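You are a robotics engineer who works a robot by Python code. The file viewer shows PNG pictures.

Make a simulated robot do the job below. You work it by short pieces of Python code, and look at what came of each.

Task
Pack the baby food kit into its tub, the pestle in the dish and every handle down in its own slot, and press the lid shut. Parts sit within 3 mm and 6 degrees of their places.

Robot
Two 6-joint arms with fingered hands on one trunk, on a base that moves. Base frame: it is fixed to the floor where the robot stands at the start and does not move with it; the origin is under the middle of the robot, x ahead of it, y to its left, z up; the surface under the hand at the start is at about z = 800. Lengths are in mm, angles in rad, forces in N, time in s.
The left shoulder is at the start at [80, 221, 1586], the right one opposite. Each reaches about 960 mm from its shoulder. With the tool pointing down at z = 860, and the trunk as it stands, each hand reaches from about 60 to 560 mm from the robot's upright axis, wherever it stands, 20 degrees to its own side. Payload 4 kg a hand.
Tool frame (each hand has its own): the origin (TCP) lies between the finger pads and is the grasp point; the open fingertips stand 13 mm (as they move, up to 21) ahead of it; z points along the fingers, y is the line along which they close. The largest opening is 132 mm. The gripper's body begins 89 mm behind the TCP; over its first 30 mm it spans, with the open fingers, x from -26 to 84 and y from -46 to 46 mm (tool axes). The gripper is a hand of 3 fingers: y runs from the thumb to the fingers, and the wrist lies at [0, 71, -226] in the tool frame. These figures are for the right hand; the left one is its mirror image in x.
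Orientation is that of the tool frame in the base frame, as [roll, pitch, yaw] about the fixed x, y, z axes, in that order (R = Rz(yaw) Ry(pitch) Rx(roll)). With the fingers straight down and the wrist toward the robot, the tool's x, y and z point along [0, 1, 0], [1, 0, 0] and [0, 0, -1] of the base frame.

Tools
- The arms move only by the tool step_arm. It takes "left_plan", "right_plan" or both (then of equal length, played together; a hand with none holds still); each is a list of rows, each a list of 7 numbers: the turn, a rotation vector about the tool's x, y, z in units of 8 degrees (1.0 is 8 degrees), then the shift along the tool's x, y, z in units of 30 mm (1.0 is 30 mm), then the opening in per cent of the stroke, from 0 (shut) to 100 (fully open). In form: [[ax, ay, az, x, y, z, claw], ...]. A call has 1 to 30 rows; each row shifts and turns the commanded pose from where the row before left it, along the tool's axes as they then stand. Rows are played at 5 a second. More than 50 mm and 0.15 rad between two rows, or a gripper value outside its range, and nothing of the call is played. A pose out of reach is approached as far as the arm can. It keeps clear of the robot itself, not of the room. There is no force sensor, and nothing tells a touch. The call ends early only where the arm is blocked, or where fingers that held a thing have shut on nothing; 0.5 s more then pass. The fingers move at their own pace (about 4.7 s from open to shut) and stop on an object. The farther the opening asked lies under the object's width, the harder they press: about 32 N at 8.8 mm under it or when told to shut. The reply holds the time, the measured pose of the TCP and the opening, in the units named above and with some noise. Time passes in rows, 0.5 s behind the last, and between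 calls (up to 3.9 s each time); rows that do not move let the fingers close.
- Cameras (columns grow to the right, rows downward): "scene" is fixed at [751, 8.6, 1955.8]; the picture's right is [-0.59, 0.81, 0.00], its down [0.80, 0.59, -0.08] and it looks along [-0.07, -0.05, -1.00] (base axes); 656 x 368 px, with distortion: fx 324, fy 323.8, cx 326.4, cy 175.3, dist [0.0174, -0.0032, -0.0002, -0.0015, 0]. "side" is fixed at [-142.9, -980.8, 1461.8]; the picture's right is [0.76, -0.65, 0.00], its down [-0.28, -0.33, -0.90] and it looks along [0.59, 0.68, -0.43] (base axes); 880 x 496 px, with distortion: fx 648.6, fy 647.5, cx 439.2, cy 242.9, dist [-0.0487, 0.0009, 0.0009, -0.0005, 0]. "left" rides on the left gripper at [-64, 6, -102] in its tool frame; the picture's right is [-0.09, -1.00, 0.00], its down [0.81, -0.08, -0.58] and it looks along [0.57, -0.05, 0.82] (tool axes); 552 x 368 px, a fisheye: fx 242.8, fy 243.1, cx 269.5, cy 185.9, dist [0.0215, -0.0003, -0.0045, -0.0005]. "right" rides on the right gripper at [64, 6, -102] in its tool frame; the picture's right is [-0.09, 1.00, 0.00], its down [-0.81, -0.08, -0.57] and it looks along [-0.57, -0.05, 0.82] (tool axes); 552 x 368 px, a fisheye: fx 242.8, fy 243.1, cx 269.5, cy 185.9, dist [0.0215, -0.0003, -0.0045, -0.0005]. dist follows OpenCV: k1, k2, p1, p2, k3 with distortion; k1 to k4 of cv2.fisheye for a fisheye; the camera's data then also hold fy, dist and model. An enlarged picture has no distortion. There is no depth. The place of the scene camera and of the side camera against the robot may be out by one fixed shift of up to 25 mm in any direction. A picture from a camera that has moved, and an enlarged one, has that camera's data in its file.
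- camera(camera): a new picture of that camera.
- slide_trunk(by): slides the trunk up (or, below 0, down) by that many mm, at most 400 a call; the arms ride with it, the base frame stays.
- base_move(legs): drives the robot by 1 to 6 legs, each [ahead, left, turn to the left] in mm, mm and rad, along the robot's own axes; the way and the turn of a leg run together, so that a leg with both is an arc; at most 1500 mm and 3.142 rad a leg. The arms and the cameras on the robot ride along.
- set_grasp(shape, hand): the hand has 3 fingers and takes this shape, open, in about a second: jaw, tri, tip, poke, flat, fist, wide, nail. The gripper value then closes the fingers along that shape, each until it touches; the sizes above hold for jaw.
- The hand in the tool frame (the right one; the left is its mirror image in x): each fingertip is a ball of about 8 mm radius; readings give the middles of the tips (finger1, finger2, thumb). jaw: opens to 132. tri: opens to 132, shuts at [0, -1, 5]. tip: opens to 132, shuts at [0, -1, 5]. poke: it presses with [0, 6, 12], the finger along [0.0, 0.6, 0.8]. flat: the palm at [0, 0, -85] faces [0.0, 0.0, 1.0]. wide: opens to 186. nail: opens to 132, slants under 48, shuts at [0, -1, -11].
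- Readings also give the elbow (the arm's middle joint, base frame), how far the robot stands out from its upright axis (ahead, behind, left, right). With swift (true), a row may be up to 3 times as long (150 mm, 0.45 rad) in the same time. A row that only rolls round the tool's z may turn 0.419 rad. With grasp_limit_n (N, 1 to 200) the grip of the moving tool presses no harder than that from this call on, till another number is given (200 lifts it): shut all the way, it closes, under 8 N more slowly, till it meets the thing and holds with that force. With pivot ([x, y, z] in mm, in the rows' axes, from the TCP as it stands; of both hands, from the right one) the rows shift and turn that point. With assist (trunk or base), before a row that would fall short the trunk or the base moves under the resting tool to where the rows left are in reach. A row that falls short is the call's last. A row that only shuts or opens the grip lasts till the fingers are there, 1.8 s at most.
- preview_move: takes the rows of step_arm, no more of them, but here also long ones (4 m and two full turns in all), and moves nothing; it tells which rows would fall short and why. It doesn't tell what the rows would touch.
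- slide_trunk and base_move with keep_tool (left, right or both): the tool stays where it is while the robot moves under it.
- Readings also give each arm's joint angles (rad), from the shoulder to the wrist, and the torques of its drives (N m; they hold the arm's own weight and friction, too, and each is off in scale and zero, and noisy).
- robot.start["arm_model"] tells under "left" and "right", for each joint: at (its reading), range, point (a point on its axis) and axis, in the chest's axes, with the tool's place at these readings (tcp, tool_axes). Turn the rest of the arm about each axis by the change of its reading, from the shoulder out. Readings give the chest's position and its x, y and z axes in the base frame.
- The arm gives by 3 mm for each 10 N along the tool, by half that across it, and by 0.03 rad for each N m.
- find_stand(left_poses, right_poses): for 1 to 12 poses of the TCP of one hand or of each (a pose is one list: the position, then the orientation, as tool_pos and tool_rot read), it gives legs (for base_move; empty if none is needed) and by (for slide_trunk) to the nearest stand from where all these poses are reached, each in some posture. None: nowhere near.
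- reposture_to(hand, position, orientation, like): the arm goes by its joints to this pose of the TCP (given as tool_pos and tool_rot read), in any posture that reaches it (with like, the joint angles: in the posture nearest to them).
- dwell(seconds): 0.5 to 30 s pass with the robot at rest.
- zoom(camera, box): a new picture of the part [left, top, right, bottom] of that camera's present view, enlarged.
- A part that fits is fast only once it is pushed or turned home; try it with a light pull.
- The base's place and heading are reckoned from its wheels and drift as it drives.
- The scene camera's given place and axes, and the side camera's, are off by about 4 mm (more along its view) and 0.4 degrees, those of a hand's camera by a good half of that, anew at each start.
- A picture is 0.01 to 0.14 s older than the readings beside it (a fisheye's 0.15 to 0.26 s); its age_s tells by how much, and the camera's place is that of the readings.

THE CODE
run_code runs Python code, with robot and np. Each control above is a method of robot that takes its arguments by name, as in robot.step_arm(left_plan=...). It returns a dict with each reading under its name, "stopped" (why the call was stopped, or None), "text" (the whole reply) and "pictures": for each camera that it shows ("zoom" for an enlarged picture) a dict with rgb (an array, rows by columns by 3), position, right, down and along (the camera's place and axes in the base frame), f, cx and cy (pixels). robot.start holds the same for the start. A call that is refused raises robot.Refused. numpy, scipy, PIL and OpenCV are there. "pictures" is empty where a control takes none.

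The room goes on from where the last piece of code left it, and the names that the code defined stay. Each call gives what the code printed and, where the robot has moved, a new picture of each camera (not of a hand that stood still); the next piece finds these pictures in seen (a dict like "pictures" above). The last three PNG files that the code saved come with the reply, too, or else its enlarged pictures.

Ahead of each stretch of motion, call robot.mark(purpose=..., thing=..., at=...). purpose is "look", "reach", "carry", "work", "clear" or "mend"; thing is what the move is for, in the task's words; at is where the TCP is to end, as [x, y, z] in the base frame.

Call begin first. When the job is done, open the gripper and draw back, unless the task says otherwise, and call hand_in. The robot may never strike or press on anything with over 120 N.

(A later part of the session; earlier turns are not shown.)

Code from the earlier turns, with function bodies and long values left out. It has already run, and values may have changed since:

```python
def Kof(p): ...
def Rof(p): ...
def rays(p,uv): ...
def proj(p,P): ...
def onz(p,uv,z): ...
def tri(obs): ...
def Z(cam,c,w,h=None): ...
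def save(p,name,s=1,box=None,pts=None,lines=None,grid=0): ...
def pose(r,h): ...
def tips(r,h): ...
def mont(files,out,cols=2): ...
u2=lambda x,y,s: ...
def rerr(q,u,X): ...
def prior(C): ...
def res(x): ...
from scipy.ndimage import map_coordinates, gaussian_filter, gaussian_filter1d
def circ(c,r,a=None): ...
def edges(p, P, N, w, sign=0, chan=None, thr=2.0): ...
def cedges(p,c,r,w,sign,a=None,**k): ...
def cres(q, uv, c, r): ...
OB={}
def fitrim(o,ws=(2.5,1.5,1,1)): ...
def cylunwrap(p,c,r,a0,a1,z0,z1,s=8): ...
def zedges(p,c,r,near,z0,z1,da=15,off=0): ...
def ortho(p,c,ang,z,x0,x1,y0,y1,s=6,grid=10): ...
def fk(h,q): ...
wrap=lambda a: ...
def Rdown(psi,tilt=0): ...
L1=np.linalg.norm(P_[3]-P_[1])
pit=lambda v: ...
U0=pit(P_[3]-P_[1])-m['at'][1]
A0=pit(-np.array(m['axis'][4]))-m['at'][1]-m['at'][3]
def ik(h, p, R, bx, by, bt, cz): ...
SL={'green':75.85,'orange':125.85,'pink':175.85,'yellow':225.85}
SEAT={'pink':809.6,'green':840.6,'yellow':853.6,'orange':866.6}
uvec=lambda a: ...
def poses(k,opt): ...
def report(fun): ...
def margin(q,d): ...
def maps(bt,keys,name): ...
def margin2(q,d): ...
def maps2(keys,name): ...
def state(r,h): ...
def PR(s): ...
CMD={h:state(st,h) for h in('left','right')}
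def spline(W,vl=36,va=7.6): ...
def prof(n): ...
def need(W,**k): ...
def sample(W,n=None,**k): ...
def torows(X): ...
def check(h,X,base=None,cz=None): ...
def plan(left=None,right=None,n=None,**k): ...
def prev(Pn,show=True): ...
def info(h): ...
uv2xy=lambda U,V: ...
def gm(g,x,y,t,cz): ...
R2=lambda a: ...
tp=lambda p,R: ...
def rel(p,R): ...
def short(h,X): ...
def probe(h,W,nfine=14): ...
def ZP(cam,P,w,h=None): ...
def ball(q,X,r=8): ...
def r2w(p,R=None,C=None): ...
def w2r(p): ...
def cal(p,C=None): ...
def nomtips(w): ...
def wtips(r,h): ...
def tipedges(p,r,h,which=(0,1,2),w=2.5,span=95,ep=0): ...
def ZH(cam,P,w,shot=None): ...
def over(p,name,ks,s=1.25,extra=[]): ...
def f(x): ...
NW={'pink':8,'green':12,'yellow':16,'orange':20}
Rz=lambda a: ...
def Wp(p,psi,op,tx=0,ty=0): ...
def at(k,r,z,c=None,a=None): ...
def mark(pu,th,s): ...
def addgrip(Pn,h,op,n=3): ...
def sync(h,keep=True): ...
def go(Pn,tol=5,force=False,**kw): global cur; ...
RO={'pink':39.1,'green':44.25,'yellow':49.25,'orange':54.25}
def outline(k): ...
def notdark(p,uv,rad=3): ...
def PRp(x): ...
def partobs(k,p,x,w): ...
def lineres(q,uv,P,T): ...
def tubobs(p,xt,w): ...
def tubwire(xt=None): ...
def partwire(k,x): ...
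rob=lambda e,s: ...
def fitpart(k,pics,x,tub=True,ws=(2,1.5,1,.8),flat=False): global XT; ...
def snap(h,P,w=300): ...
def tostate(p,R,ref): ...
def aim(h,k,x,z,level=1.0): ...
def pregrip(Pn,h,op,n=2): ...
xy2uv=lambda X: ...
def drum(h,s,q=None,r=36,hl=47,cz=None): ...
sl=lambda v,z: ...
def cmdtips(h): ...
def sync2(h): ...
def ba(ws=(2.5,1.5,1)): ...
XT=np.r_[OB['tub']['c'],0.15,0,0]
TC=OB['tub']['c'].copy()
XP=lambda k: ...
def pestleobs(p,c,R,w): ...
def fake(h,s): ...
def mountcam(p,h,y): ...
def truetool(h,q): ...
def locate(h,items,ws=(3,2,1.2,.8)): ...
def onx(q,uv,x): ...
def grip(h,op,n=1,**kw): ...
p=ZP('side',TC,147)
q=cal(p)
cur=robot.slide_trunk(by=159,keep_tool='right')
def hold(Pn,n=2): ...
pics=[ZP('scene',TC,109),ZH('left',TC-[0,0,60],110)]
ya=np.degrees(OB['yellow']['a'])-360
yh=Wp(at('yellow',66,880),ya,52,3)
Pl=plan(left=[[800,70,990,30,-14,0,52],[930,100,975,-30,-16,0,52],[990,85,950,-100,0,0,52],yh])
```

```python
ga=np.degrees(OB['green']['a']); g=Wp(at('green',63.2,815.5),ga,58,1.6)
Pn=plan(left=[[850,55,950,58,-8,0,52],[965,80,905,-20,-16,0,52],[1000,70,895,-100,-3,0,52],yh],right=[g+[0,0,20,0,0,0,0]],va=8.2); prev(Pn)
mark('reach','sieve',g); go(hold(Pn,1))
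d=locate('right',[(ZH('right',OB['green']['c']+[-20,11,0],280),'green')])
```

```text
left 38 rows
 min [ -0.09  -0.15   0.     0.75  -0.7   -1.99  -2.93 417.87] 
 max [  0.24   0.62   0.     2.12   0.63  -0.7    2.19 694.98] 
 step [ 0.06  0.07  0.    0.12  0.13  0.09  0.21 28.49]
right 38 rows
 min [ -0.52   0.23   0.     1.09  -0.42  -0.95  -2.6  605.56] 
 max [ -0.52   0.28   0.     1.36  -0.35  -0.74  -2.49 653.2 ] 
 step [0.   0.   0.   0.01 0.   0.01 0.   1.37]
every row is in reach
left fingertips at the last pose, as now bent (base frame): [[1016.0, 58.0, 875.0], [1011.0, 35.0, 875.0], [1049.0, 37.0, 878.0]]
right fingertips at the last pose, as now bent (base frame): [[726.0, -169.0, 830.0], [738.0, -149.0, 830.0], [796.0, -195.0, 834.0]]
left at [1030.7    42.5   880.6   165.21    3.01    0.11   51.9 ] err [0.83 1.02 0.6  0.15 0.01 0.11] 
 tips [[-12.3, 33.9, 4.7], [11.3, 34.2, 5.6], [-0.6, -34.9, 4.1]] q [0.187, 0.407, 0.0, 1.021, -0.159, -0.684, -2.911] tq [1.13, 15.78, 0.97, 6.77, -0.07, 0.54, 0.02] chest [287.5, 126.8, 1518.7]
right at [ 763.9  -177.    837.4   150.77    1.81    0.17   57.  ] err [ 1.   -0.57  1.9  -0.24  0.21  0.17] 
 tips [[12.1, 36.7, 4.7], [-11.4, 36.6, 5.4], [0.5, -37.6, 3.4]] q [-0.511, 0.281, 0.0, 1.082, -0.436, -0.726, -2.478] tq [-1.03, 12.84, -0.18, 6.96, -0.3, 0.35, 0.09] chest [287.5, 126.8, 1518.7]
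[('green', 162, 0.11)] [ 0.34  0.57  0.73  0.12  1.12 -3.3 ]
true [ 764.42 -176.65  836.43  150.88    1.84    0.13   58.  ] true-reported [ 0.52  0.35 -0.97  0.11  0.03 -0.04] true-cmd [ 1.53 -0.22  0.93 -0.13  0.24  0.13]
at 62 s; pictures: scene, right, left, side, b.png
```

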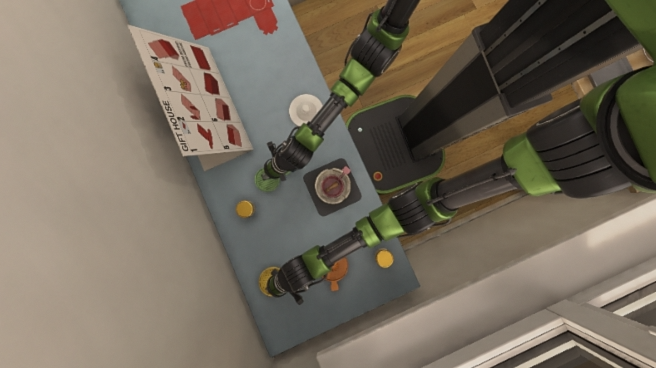

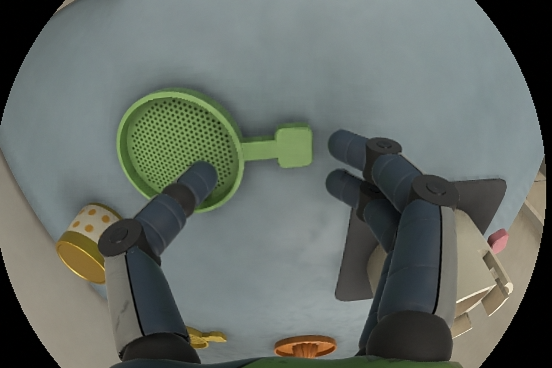

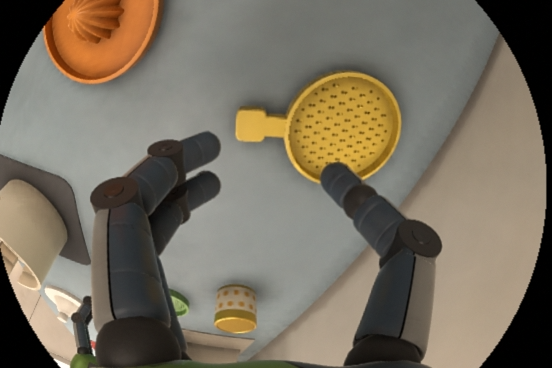

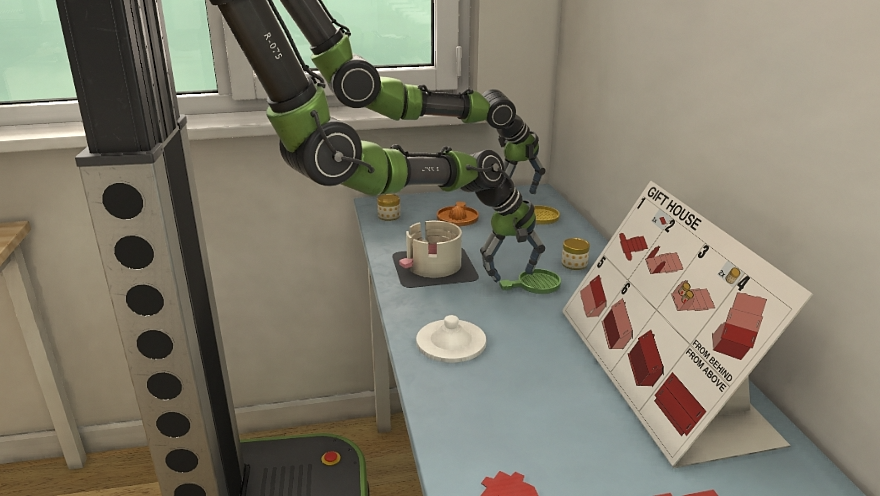

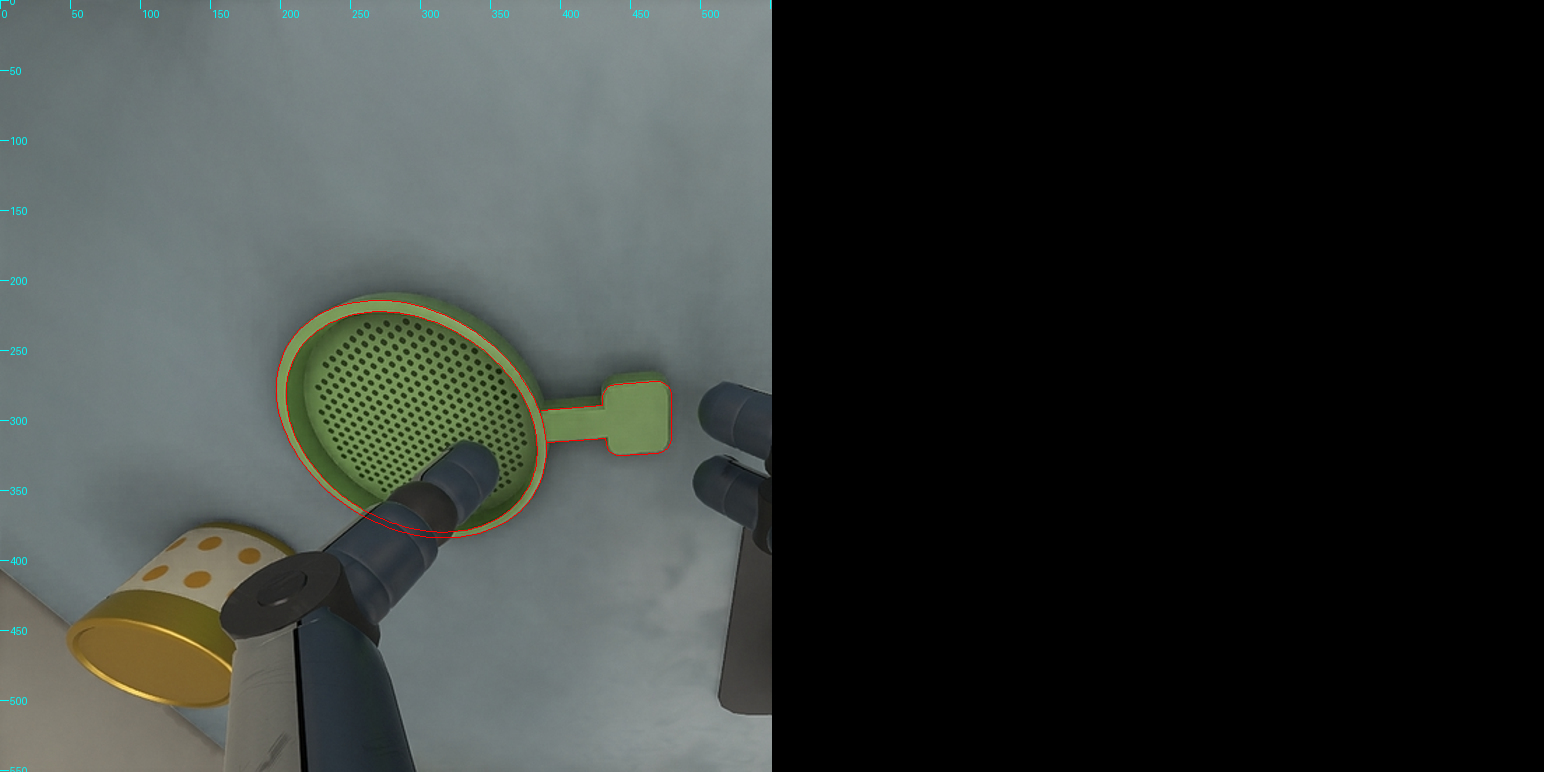

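```python
g1=g.copy(); g1[:3]-=[1.0,-0.1,0.7]; g1[6]=53
go(hold(plan(right=[g1],vl=9),1))
d=locate('right',[(ZH('right',OB['green']['c']+[-25,14,0],290),'green')]); print('true-target',(CMD['right']+d-g)[:6])
save(ZP('side',at('green',50,815),147),'a.png',3,box=(180,100,700,360))
```

```text
right at [ 762.6  -176.6   816.5   150.77    1.81    0.17   53.2 ] err [ 0.7  -0.27  1.7  -0.24  0.21  0.17] 
 tips [[11.3, 34.7, 5.7], [-11.6, 34.5, 4.8], [-0.6, -35.9, 4.1]] q [-0.511, 0.304, 0.0, 0.983, -0.476, -0.658, -2.426] tq [-0.75, 12.69, 0.5, 6.22, -0.3, 0.25, 0.08] chest [287.5, 126.8, 1518.7]
[('green', 172, 0.11)] [-0.57  1.5   0.07 -0.15  1.41 -4.08]
true [ 763.17 -176.63  816.32  150.91    1.89    0.06   53.  ] true-reported [ 0.57 -0.03 -0.18  0.14  0.07 -0.12] true-cmd [ 1.27 -0.29  1.52 -0.1   0.29  0.06]
true-target [ 0.27 -0.19  0.82 -0.1   0.29  0.06]
at 64 s; pictures: scene, right, side, b.png, a.png
```

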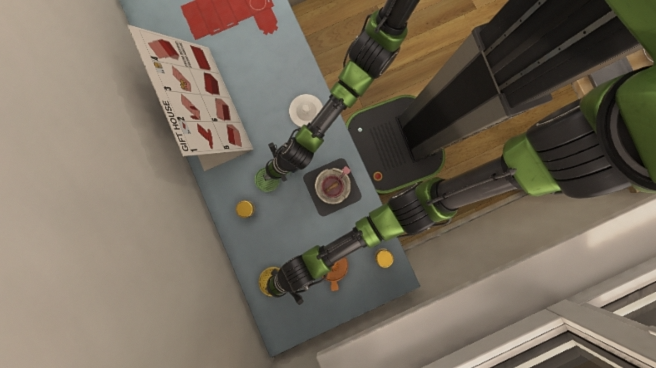

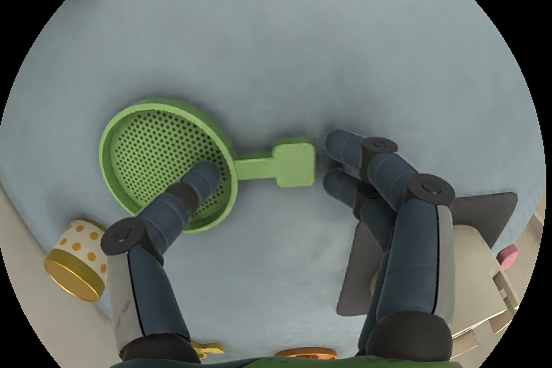

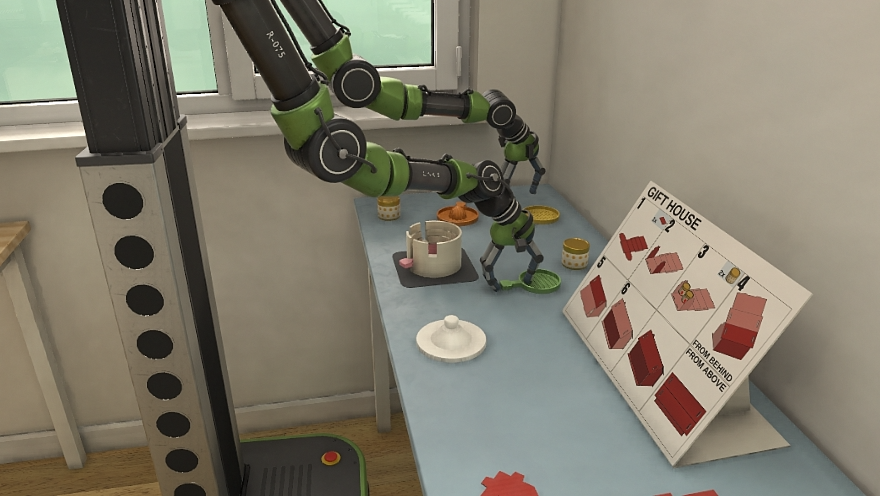

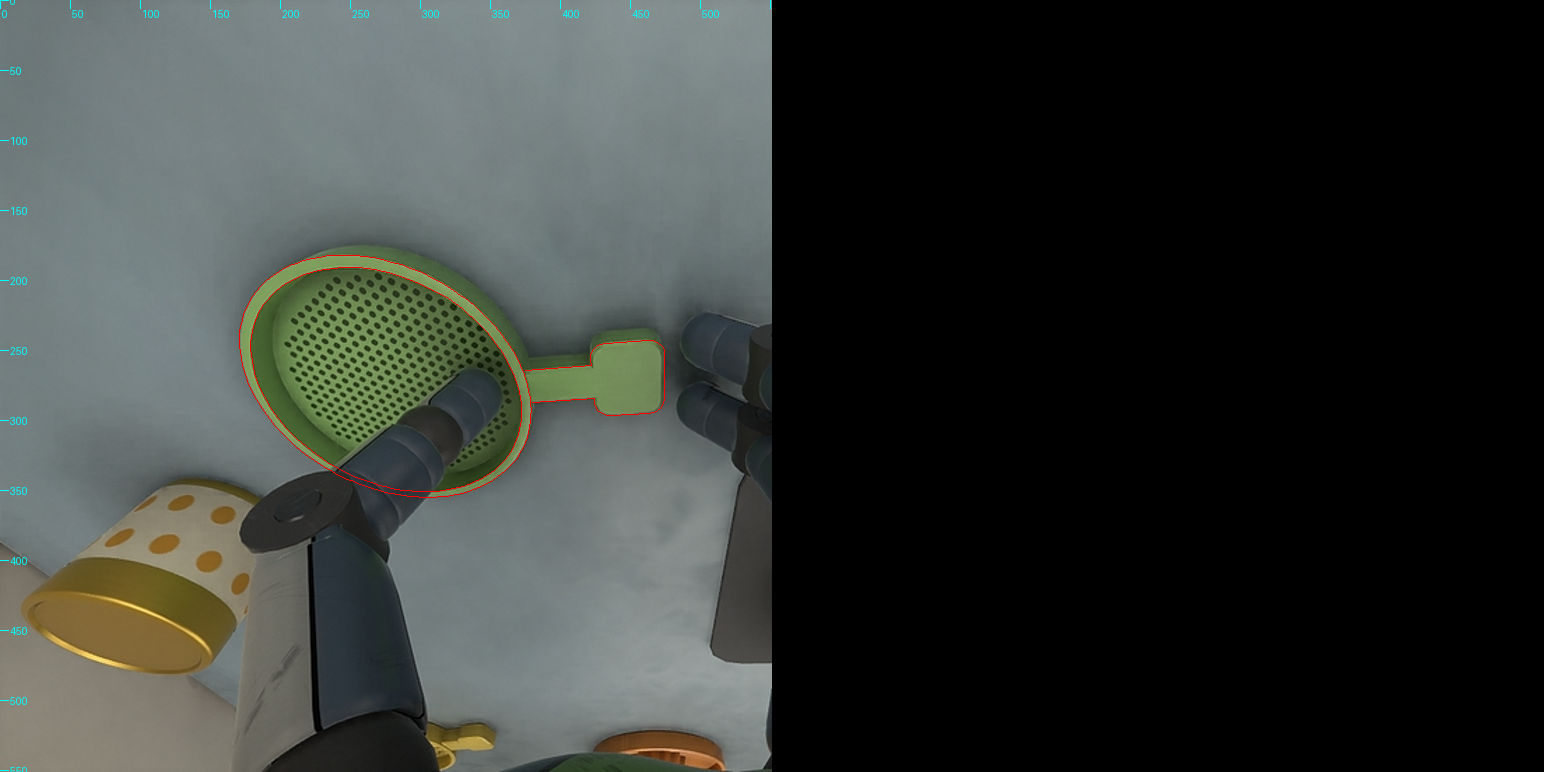

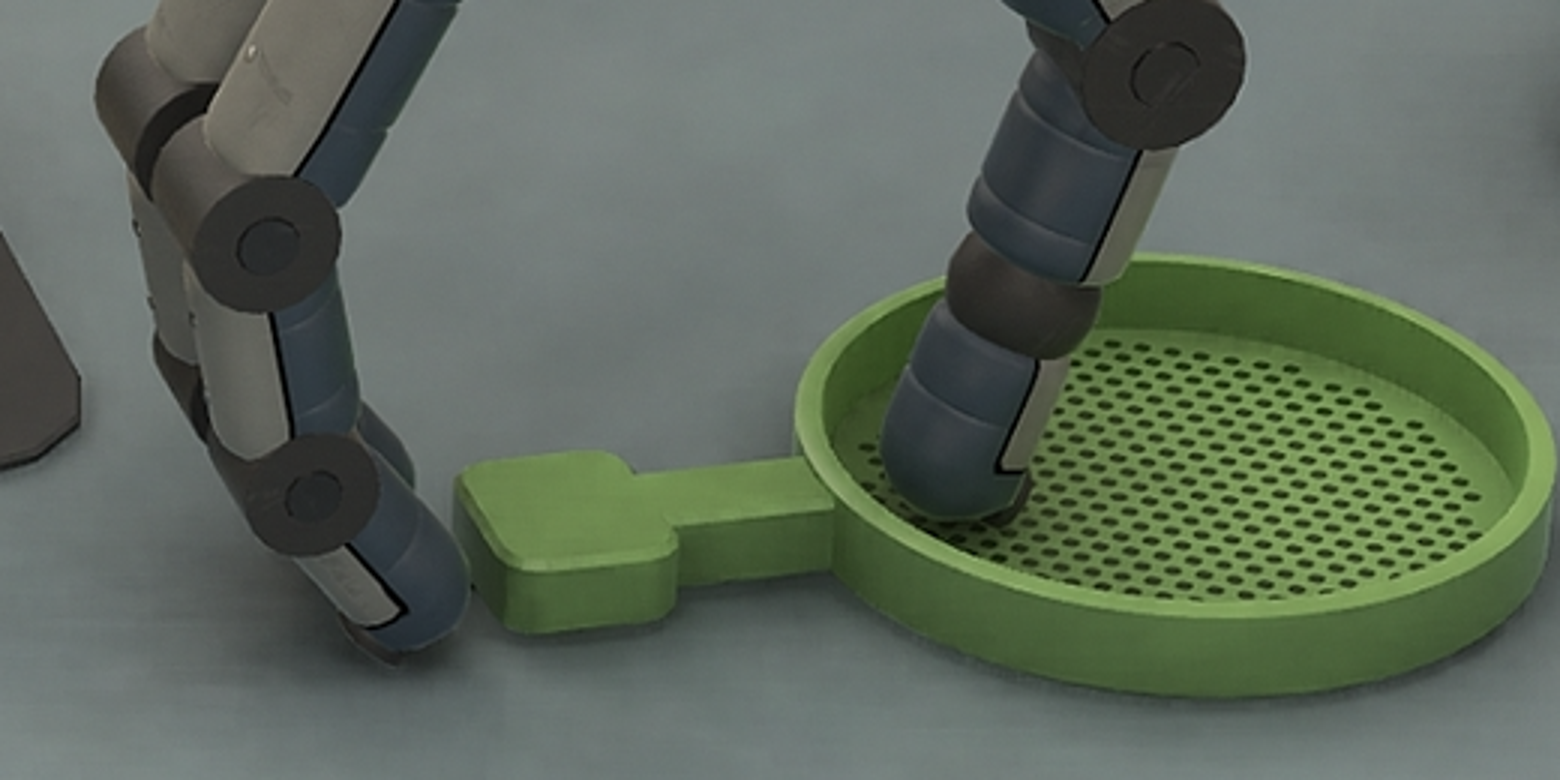

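```python
X=np.repeat(CMD['right'][None],6,0); X[1:,2]-=1.6; X[3:,6]=32
go({'right':X},grasp_limit_n=12)
gt=Wp(at('green',63.2,910,TC,np.radians(SL['green']+XT[3])),SL['green']+XT[3],32,1.6)
mark('carry','sieve',gt-[0,0,54,0,0,0,0]); go(hold(plan(right=[CMD['right']+[0,0,27,0,0,0,0]],vl=9),1))
xg=fitpart('green',snap('right',at('green',25,835),290),XP('green')+[0,0,25,0,0,0],tub=False,ws=(3,2,1.5,1,.8))
```

```text
right at [ 761.8  -174.8   814.9   150.83    2.1     0.17   41.3 ] err [-0.1   1.53  1.7  -0.18  0.5   0.17] 
 tips [[11.9, 28.4, 4.6], [-10.6, 29.7, 5.2], [0.1, -27.7, 3.4]] q [-0.513, 0.304, 0.0, 0.979, -0.483, -0.651, -2.419] tq [-1.13, 12.39, 1.14, 5.79, -0.14, 0.11, 0.17] chest [287.0, 127.1, 1518.7]
right at [ 761.8  -176.7   840.8   150.71    1.7     0.17   40.9 ] err [-0.1  -0.37  0.6  -0.3   0.1   0.17] 
 tips [[11.9, 28.4, 4.6], [-10.6, 29.7, 5.2], [0.1, -27.7, 3.4]] q [-0.511, 0.274, 0.0, 1.105, -0.429, -0.74, -2.489] tq [-0.94, 12.83, 0.46, 7.6, -0.17, 0.25, -0.02] chest [287.5, 126.8, 1518.7]
scene part 80 0.16; side part 159 0.18; right part 168 0.11; 
 green [ 816.46 -203.62  837.03  150.89   -0.1    -1.33] tub [699.23   1.25 884.95   0.15] cam [-0.97  0.18  0.54 -0.06  0.64  0.59]
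at 67 s; pictures: scene, right, side, a.png
```

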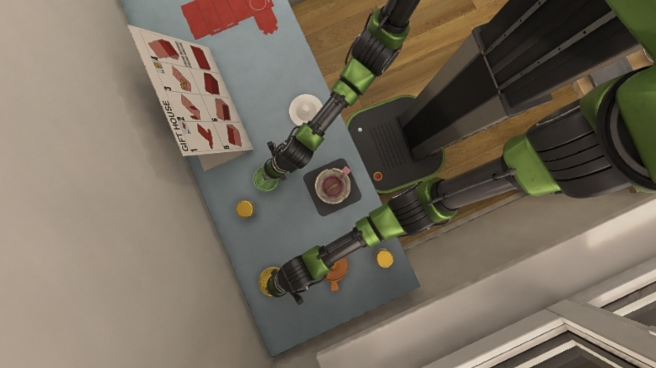

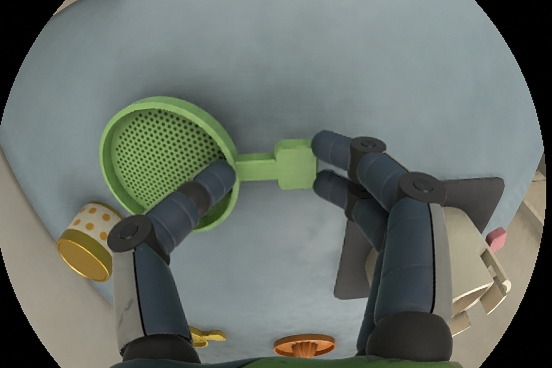

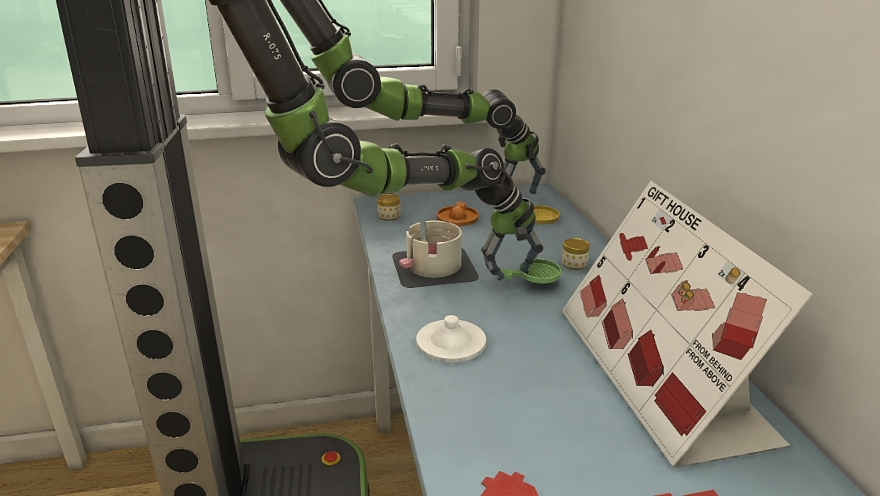

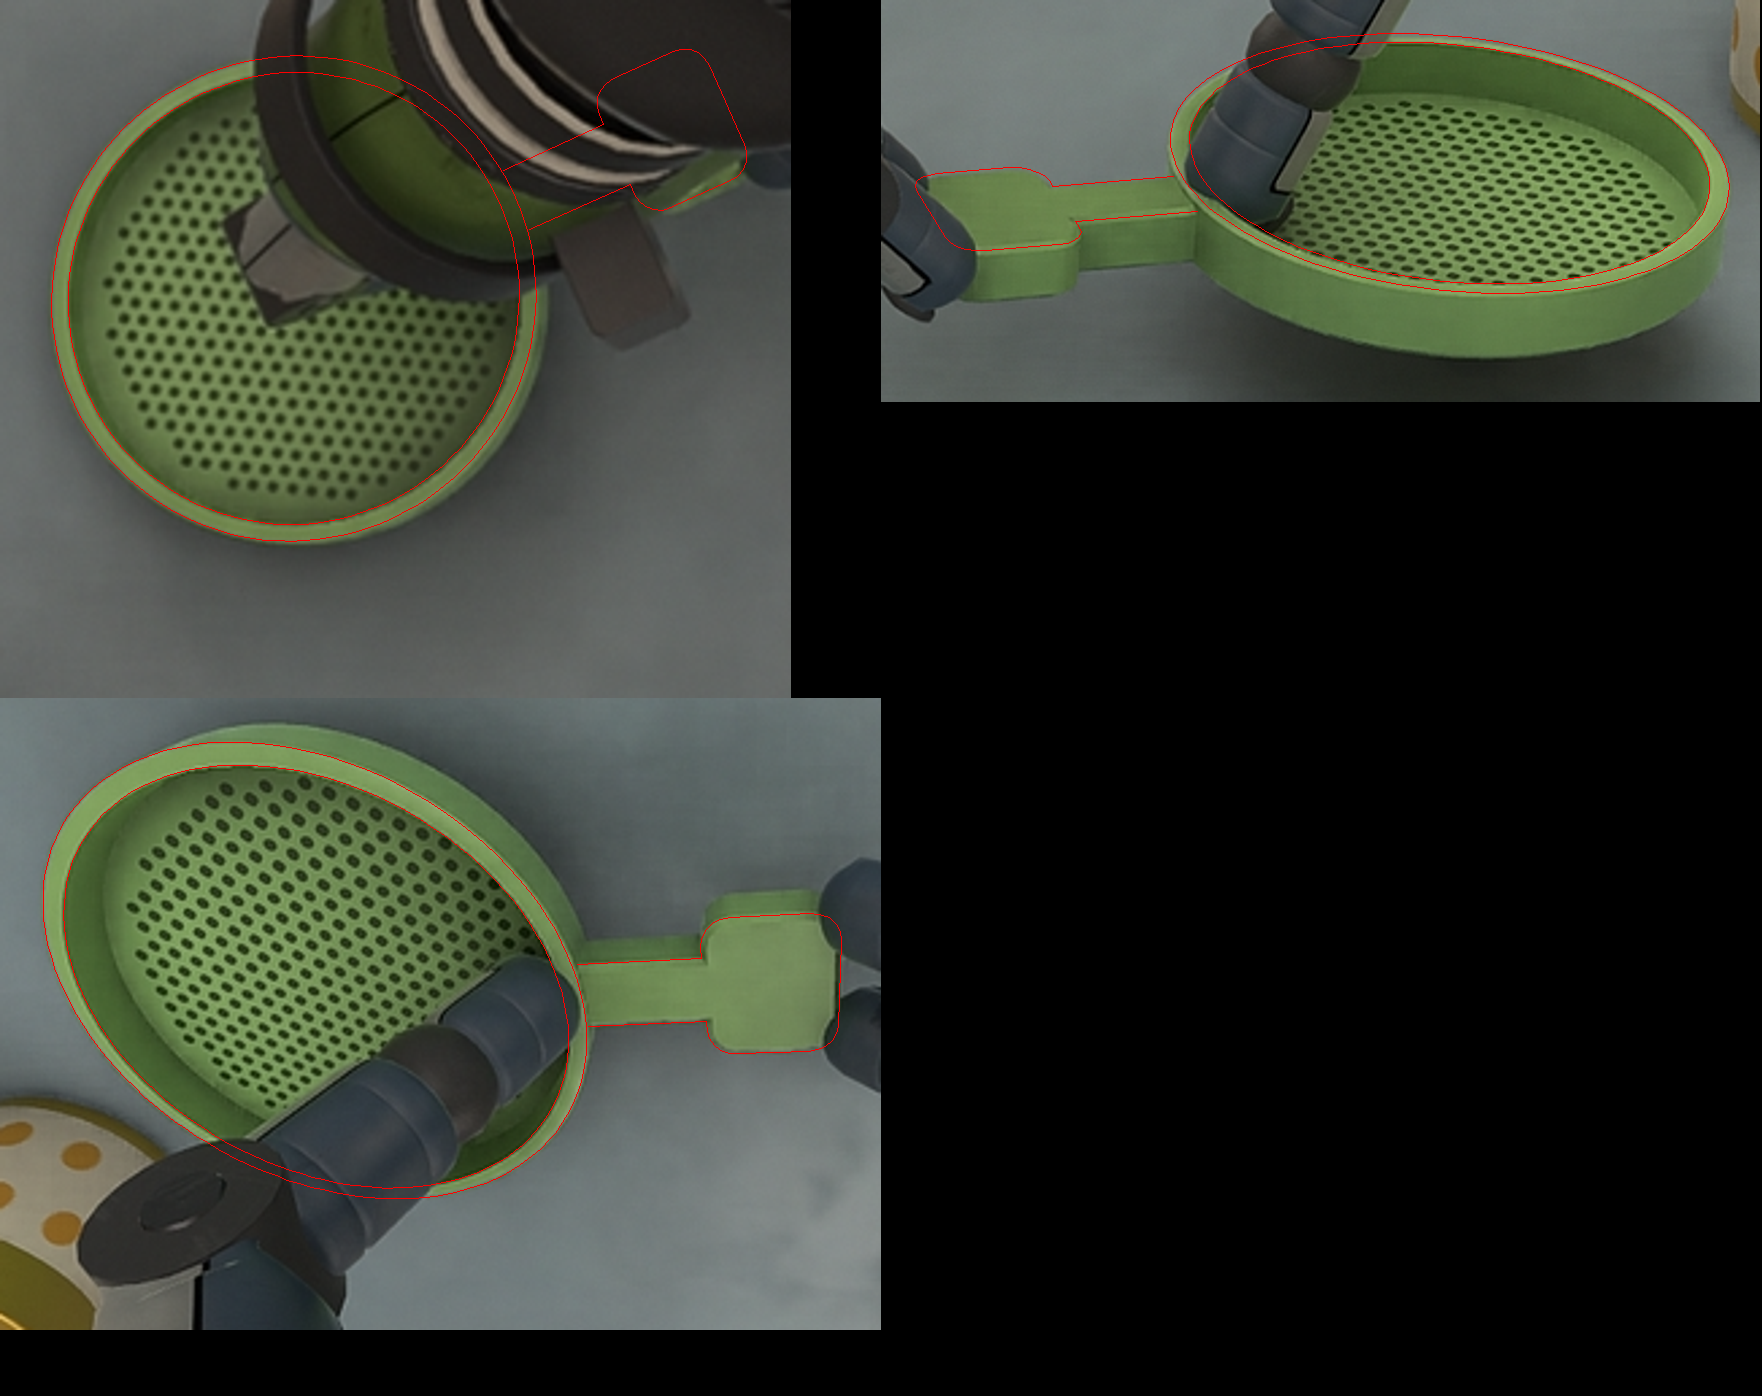

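```python
def armpts(h,s,cz=None):
    Q=check(h,[s],cz=cz)[0]; b=cur['robot x, y, heading']; sg=1 if h=='left' else -1; cz=(cz or cur['chest position'][2])-3
    Sx=np.r_[np.array(b[:2])+R2(b[2])@[82.6,sg*221],cz]; az=b[2]+sg*Q[0]; dv=lambda p:np.array([np.cos(az)*np.cos(p),np.sin(az)*np.cos(p),np.sin(p)])
    E=Sx+L1*dv(Q[1]+U0); p,R=PR(s); W=p+R@[0,70.6,-225.7]; f=dv(Q[1]+Q[3]+A0)
    B=[(Sx+(E-Sx)*t,58) for t in np.linspace(.3,.9,6)]+[(E,70)]+[(W-f*d,r) for d,r in((280,58),(240,55),(200,48),(160,36),(120,36),(80,44),(50,50),(0,52))]+[(p+R@v,r) for v,r in(([0,35,-185],36),([0,0,-125],48),([-sg*70,6,-108],22),([0,50,-45],25),([0,-50,-45],18),([0,0,0],14))]
    return np.array([x for x,r in B]),np.array([r for x,r in B]),Q
def gap(A,B): return (np.linalg.norm(A[0][:,None]-B[0][None],axis=2)-A[1][:,None]-B[1][None]).min()
def room(A):
    U=np.array([xy2uv(x) for x in A[0]]); r=A[1]
    ds=np.linalg.norm(np.c_[np.maximum(U[:,0]-862,0),np.maximum(748-U[:,1],0),np.maximum(np.abs(U[:,2]-1012)-20,0)],axis=1)
    return min((1052-U[:,0]-r).min(),(800-U[:,1]-r).min(),(ds-r).min())
gt=aim('right','green',xg,905); gt[3]=gt[3]; print(gt); AR=armpts('right',gt); print('now',gap(AR,armpts('left',CMD['left'])),cur['left_elbow'],AR[2])
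C=[]
for x in range(780,1200,30):
  for y in range(30,400,30):
    for z in(880,920,960,1000,1060):
      for ps_ in(-190,-175,-160,-145,-130):
        s=np.array([x,y,z,ps_,0,0,52.]); A=armpts('left',s); Q=A[2]
        if Q[7]<716 and -2.95<Q[6]<0 and -1.95<Q[5]<-.3:
            c=gap(AR,A)
            if c>20 and room(A)>25: C.append((np.linalg.norm(s[:3]-CMD['left'][:3])+2*abs(ps_+195),c,room(A),s[:4],Q[7]))
for lim in(20,35,50):
    for c in sorted([c for c in C if c[1]>lim],key=lambda c:c[0])[:3]: print(lim,np.array(c[:3]),c[3],round(c[4]))
```

```text
[717.66  61.02 906.71  76.19   2.92   0.12  32.  ]
now -90.52741026639549 [642.4, 195.2, 1188.0] [ -1.04   0.56   0.     0.85  -0.59  -1.9   -0.94 684.13]
20 [214.51  25.74  41.96] [1140.   90.  960. -160.] 712
20 [233.93  30.68  27.65] [1140.   60. 1000. -160.] 703
20 [244.75  25.67  42.83] [1110.   30. 1000. -145.] 702
35 [254.04  43.05  32.84] [1170.  150. 1000. -175.] 699
35 [257.14  38.69  59.41] [1140.  120.  960. -145.] 715
35 [269.95  38.6   45.09] [1140.   90. 1000. -145.] 706
50 [270.5   61.13  29.91] [1170.  120. 1000. -160.] 713
50 [284.04  51.67  44.23] [1170.  150. 1000. -160.] 706
50 [310.81  55.7   59.41] [1140.  120. 1000. -130.] 712
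at 67 s; pictures: none, as the robot has not moved
```

```python
lw=np.array([1160,130,998,-163,0,0,52.])
Pn=plan(right=[[765,-150,895,140,2,0,32],[750,-40,915,108,2.5,0,32],gt],vl=26,va=6); n=len(Pn['right'])-1
Xl=plan(left=[lw],n=n-5)['left']; Pn['left']=np.r_[Xl,np.repeat(Xl[-1:],5,0)]
print([(round(gap(armpts('right',a),armpts('left',b))),round(room(armpts('left',b)))) for a,b in zip(Pn['right'],Pn['left'])])
print([(round(np.linalg.norm((s[:3]-63*uvec(np.radians(s[3])))[:2]-w2r(TC)[:2])),round(np.linalg.norm((s[:3]+35*uvec(np.radians(s[3])))[:2]-w2r(TC)[:2])),round(s[2]-16)) for s in Pn['right']])
prev(Pn)
```

```text
[(195, 102), (192, 100), (185, 95), (171, 88), (152, 81), (135, 74), (116, 67), (98, 60), (85, 54), (78, 48), (72, 44), (65, 42), (53, 42), (44, 42), (38, 42), (36, 42), (35, 42)]
[(236, 161, 824), (235, 159, 832), (232, 153, 847), (226, 142, 869), (215, 125, 882), (201, 107, 888), (184, 87, 892), (165, 67, 896), (146, 50, 898), (126, 39, 899), (107, 37, 899), (87, 43, 899), (66, 55, 898), (44, 69, 896), (22, 83, 894), (7, 93, 892), (0, 98, 891)]
right 16 rows
 min [ -1.04   0.26   0.     0.85  -0.74  -1.9   -2.5  619.48] 
 max [ -0.52   0.56   0.     1.29  -0.42  -0.76  -0.94 684.13] 
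 step [ 0.05  0.03  0.    0.07  0.07  0.1   0.13 11.95]
left 16 rows
 min [  0.19   0.4    0.     0.69  -0.43  -0.93  -2.93 660.96] 
 max [  0.35   0.81   0.     1.03  -0.15  -0.7   -2.44 700.54] 
 step [0.02 0.06 0.   0.07 0.03 0.03 0.05 6.93]
every row is in reach
left fingertips at the last pose, as now bent (base frame): [[1124.0, 132.0, 994.0], [1131.0, 109.0, 994.0], [1194.0, 141.0, 996.0]]
right fingertips at the last pose, as now bent (base frame): [[715.0, 91.0, 901.0], [738.0, 86.0, 901.0], [713.0, 35.0, 906.0]]
at 67 s; pictures: scene, side
```

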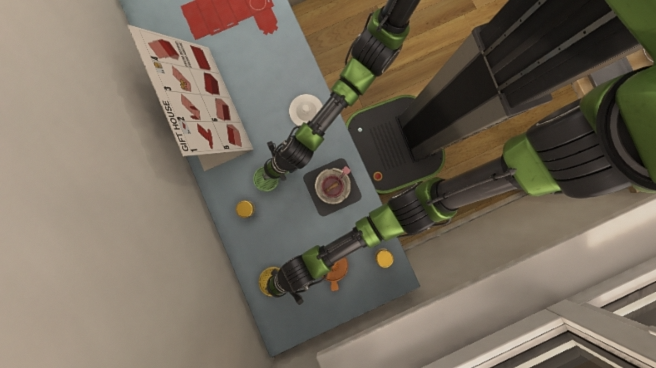

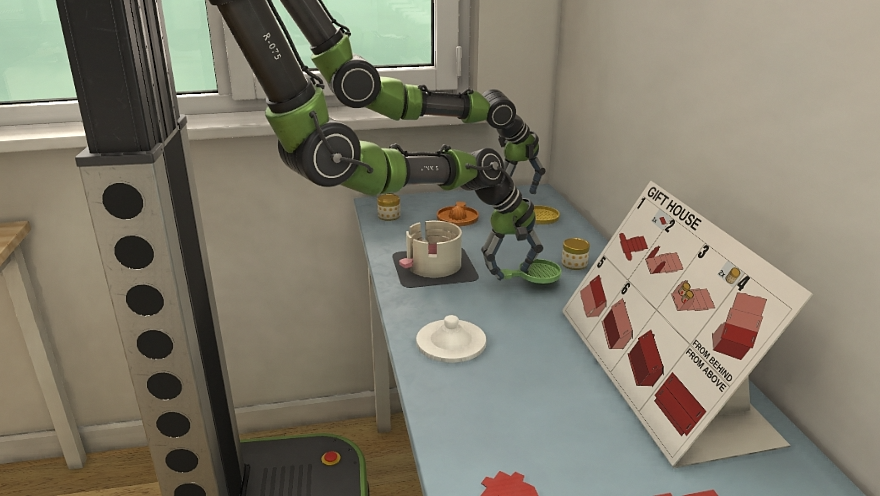

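```python
Pn=plan(right=[[765,-150,905,140,2,0,32],[750,-40,922,108,2.5,0,32],gt],vl=26,va=6); n=len(Pn['right'])-1
Xl=plan(left=[lw+[0,0,-8,0,0,0,0]],n=n-5)['left']; Pn['left']=np.r_[Xl,np.repeat(Xl[-1:],5,0)]
go(hold(Pn,2))
xg=fitpart('green',snap('right',TC+[5,20,15],330),[XT[0],XT[1],905,SL['green'],0,0],ws=(3,2,1.5,1,.8))
```

```text
right at [718.7   61.4  908.    75.93   3.13   0.11  40.9 ] err [ 1.04  0.38  1.29 -0.26  0.2  -0.  ] 
 tips [[11.9, 28.4, 4.6], [-10.6, 29.7, 5.2], [0.1, -27.7, 3.4]] q [-1.035, 0.559, 0.0, 0.855, -0.59, -1.888, -0.932] tq [-1.66, 17.48, 0.41, 6.24, -0.4, -0.5, 0.08] chest [289.4, 126.5, 1518.9]
left at [1160.9   130.3   991.7  -162.94    0.21    0.23   51.9 ] err [0.9  0.3  1.7  0.06 0.21 0.23] 
 tips [[-12.3, 33.9, 4.7], [11.3, 34.2, 5.6], [-0.6, -34.9, 4.1]] q [0.342, 0.806, 0.0, 0.675, -0.442, -0.901, -2.419] tq [1.18, 20.72, 0.78, 6.79, -0.17, 0.43, -0.02] chest [289.4, 126.5, 1518.9]
scene part 138 0.14; scene tub 158 0.14; side part 172 0.19; side tub 150 0.09; right part 132 0.27; right tub 113 0.22; 
 green [700.98   2.64 904.4   75.37  -0.04   0.37] tub [699.09   1.21 884.99  -0.09] cam [ 0.54 -0.04  0.99 -0.71  2.72  0.27]
 rel to slot axes: centre [ 1.85 -1.48 19.41] neck [58.77 -1.95  7.45] dyaw -0.46
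at 70 s; pictures: scene, right, left, side, a.png
```

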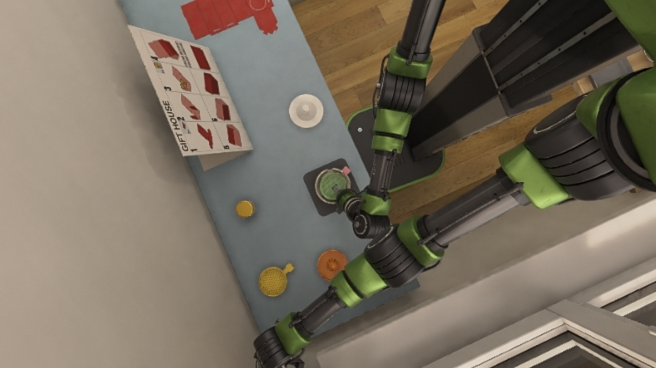

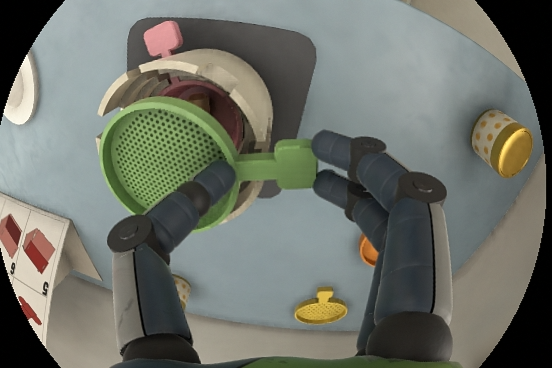

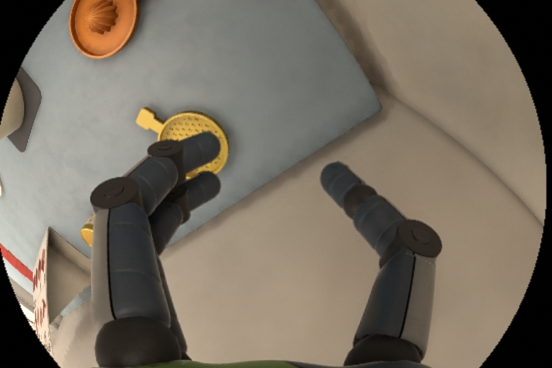

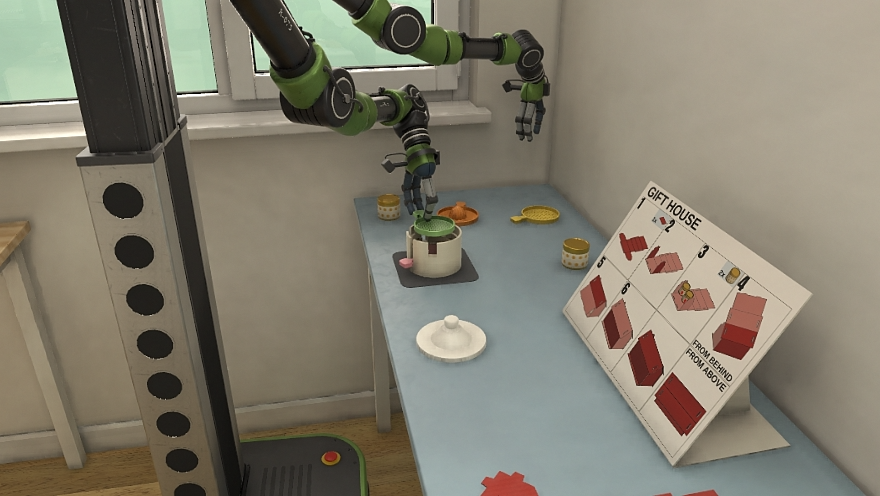

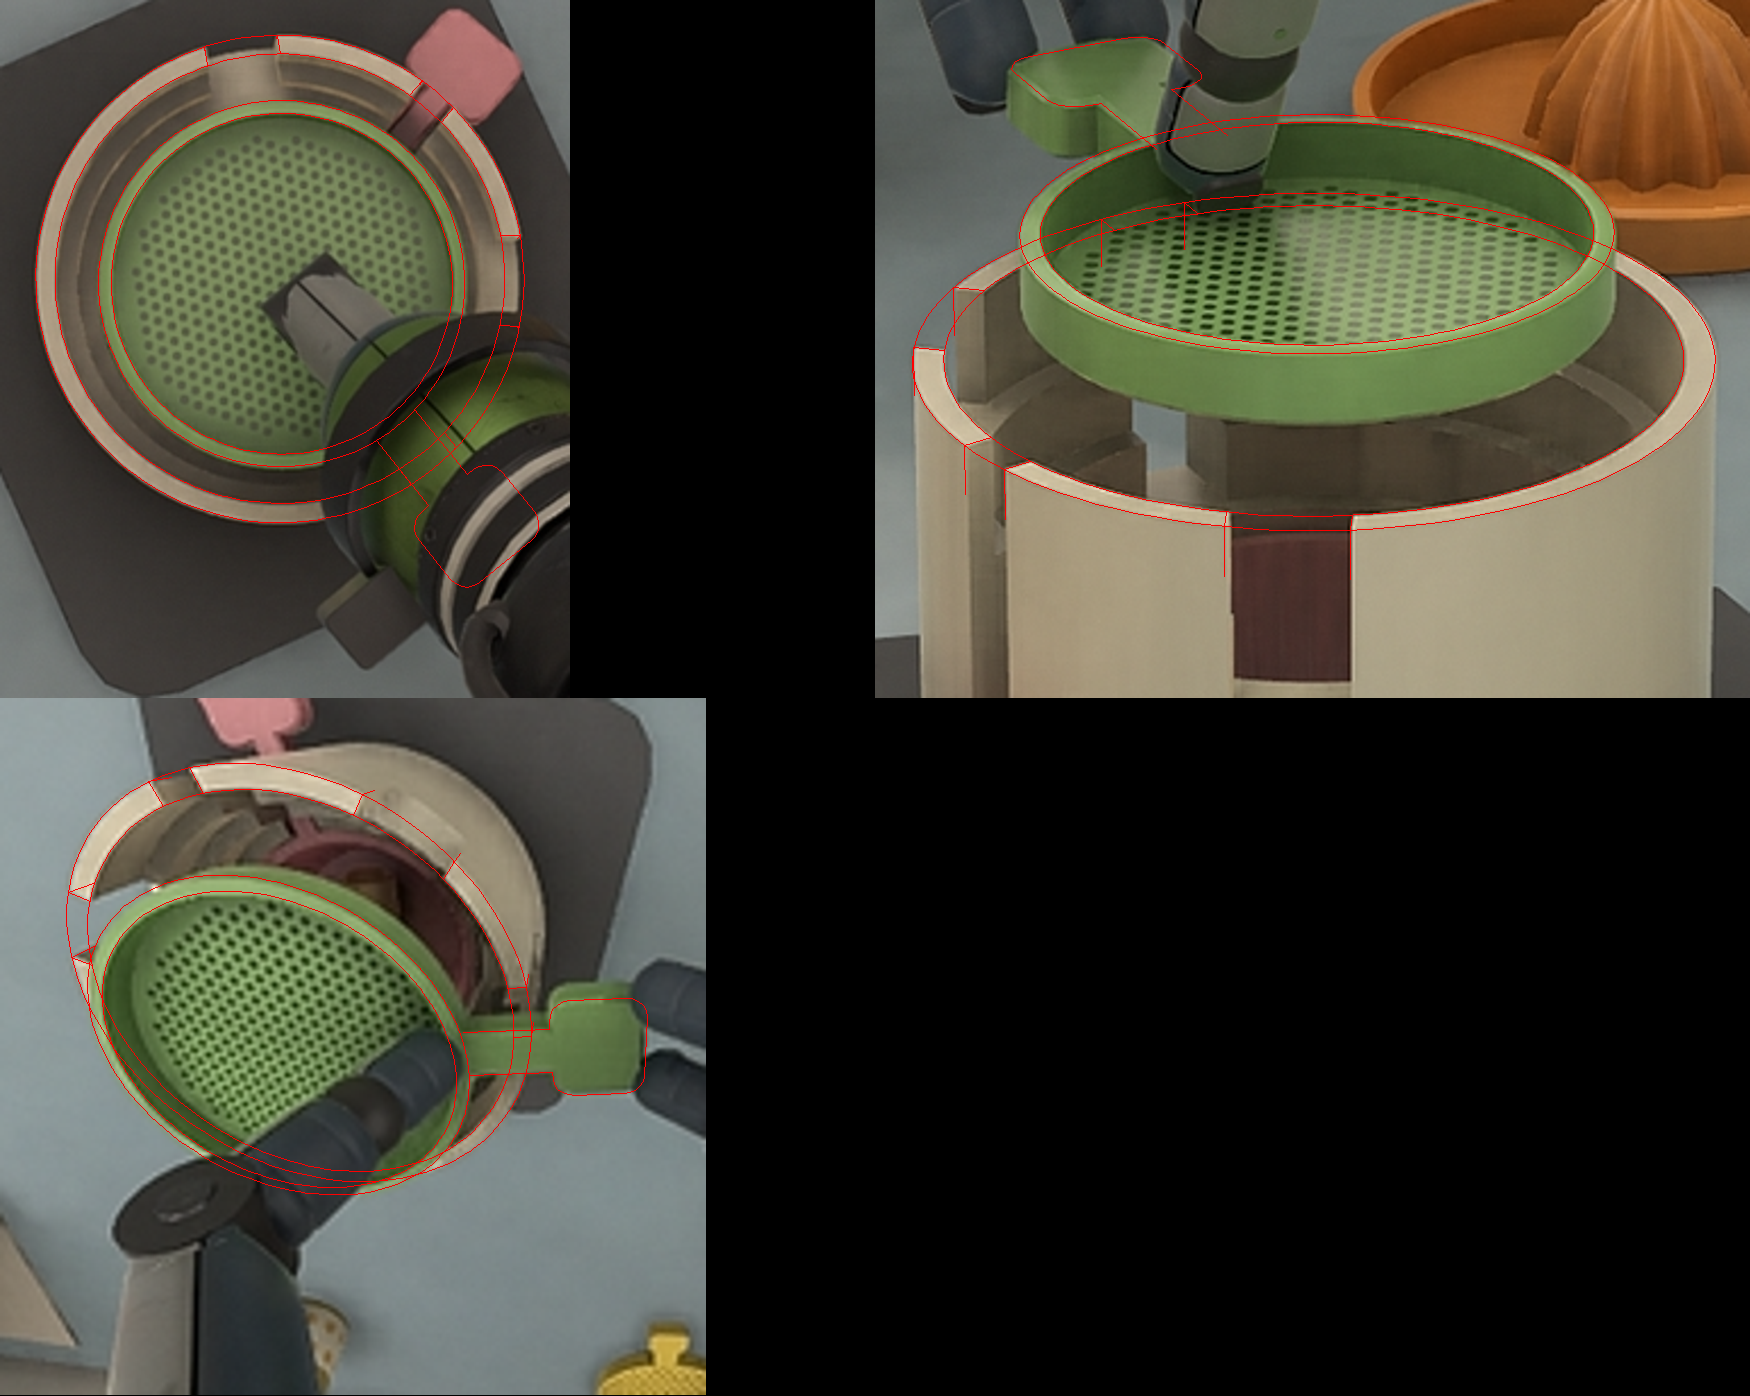

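```python
def istub(p,P):
    u=proj(cal(p),P); im=np.array(p['rgb'],float); col=np.array([map_coordinates(im[...,j],[u[:,1],u[:,0]],order=1) for j in range(3)]).T
    return (col.min(1)>85)&(col[:,0]-col[:,1]<38)&(col[:,0]-col[:,1]>-2)&(col[:,1]-col[:,2]<42)
def tubobs(p,xt,w):
    c,R=PRp(xt); a=np.radians(np.arange(0,360,3.)); n=np.c_[np.cos(a),np.sin(a),0*a]; t=np.c_[-n[:,1],n[:,0],0*a]; O=[]
    ok=np.all([np.abs(wrap(a-np.radians(SL[k])))>(NW[k]/2+3)/55 for k in SL],0)&istub(p,c+(n*56.6)@R.T)&istub(p,c+(n*58.8)@R.T)
    for r,sg in((60.05,-1),(55.4,1)):
        P=n*r; uv,i=edges(p,c+P@R.T,n@R.T,w,sg,thr=3)
        if len(i): m=ok[i]; O.append((uv[m],P[i][m],t[i][m]))
    for k in SL:
        Rk=Rz(np.radians(SL[k])); h=NW[k]/2+1.0
        for s in(1,-1):
            P=np.c_[np.linspace(np.sqrt(56.2**2-h*h),np.sqrt(59.2**2-h*h),5),np.full(5,s*h),np.zeros(5)]@Rk.T; NN=np.tile(Rk@[0,s,0],(5,1))
            uv,i=edges(p,c+P@R.T,NN@R.T,w,1,thr=5)
            if len(i): m=istub(p,c+(P[i]+2*NN[i])@R.T); O.append((uv[m],P[i][m],np.tile(Rk[:,0],(m.sum(),1))))
            if p['cam']=='side' and k in('yellow','pink'):
                P=np.c_[np.full(8,np.sqrt(3606-h*h)),np.full(8,s*h),np.linspace(-2,-10,8)]@Rk.T; NN=np.tile(Rk@[0,s,0],(8,1))
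                uv,i=edges(p,c+P@R.T,NN@R.T,w,1,thr=5)
                if len(i): m=istub(p,c+(P[i]+2*NN[i])@R.T); O.append((uv[m],P[i][m],np.tile([0,0,1.],(m.sum(),1))))
    return [np.concatenate(z) for z in zip(*O)]
RO.update(green=44.35,yellow=49.35,orange=54.35); XT[3]=0.1
xg=fitpart('green',snap('right',TC+[5,20,15],300),xg,ws=(2,1.5,1,.8))
t=aim('right','green',xg,XT[2]+14.3,0.7); print(t-CMD['right'])
go(hold(plan(right=[t],vl=5),1))
xg=fitpart('green',snap('right',TC+[5,20,10],300),[XT[0],XT[1],XT[2]+14.3,SL['green'],0,0])
```

```text
scene part 138 0.14; scene tub 177 0.14; side part 171 0.19; side tub 186 0.09; right part 144 0.34; right tub 112 0.16; 
 green [700.99   2.72 904.4   75.36  -0.02   0.44] tub [699.12   1.24 885.     0.03] cam [ 0.49 -0.12  0.85 -0.72  3.17 -0.75]
 rel to slot axes: centre [ 1.89 -1.46 19.4 ] neck [58.8  -2.04  7.36] dyaw -0.58
[-2.5  -1.34 -4.77  0.58 -0.31  0.    0.  ]
right at [717.    60.   902.8   76.44   2.67  -0.06  40.9 ] err [ 1.85  0.33  0.86 -0.33  0.06 -0.18] 
 tips [[11.9, 28.4, 4.6], [-10.6, 29.7, 5.2], [0.1, -27.7, 3.4]] q [-1.035, 0.543, 0.0, 0.867, -0.588, -1.874, -0.934] tq [-2.26, 16.76, 0.42, 6.98, -0.44, -0.42, 0.09] chest [289.4, 126.6, 1518.9]
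scene part 137 0.14; scene tub 179 0.14; side part 165 0.19; side tub 186 0.09; right part 153 0.14; right tub 132 0.14; 
 green [699.39   1.98 899.06  76.02  -0.26  -0.05] tub [699.1    1.24 884.98   0.02] cam [ 0.87  0.06  0.38 -1.3   2.5   0.93]
 rel to slot axes: centre [ 0.79 -0.11 14.08] neck [57.8  -0.08  2.53] dyaw 0.08
at 71 s; pictures: scene, right, side, a.png
```

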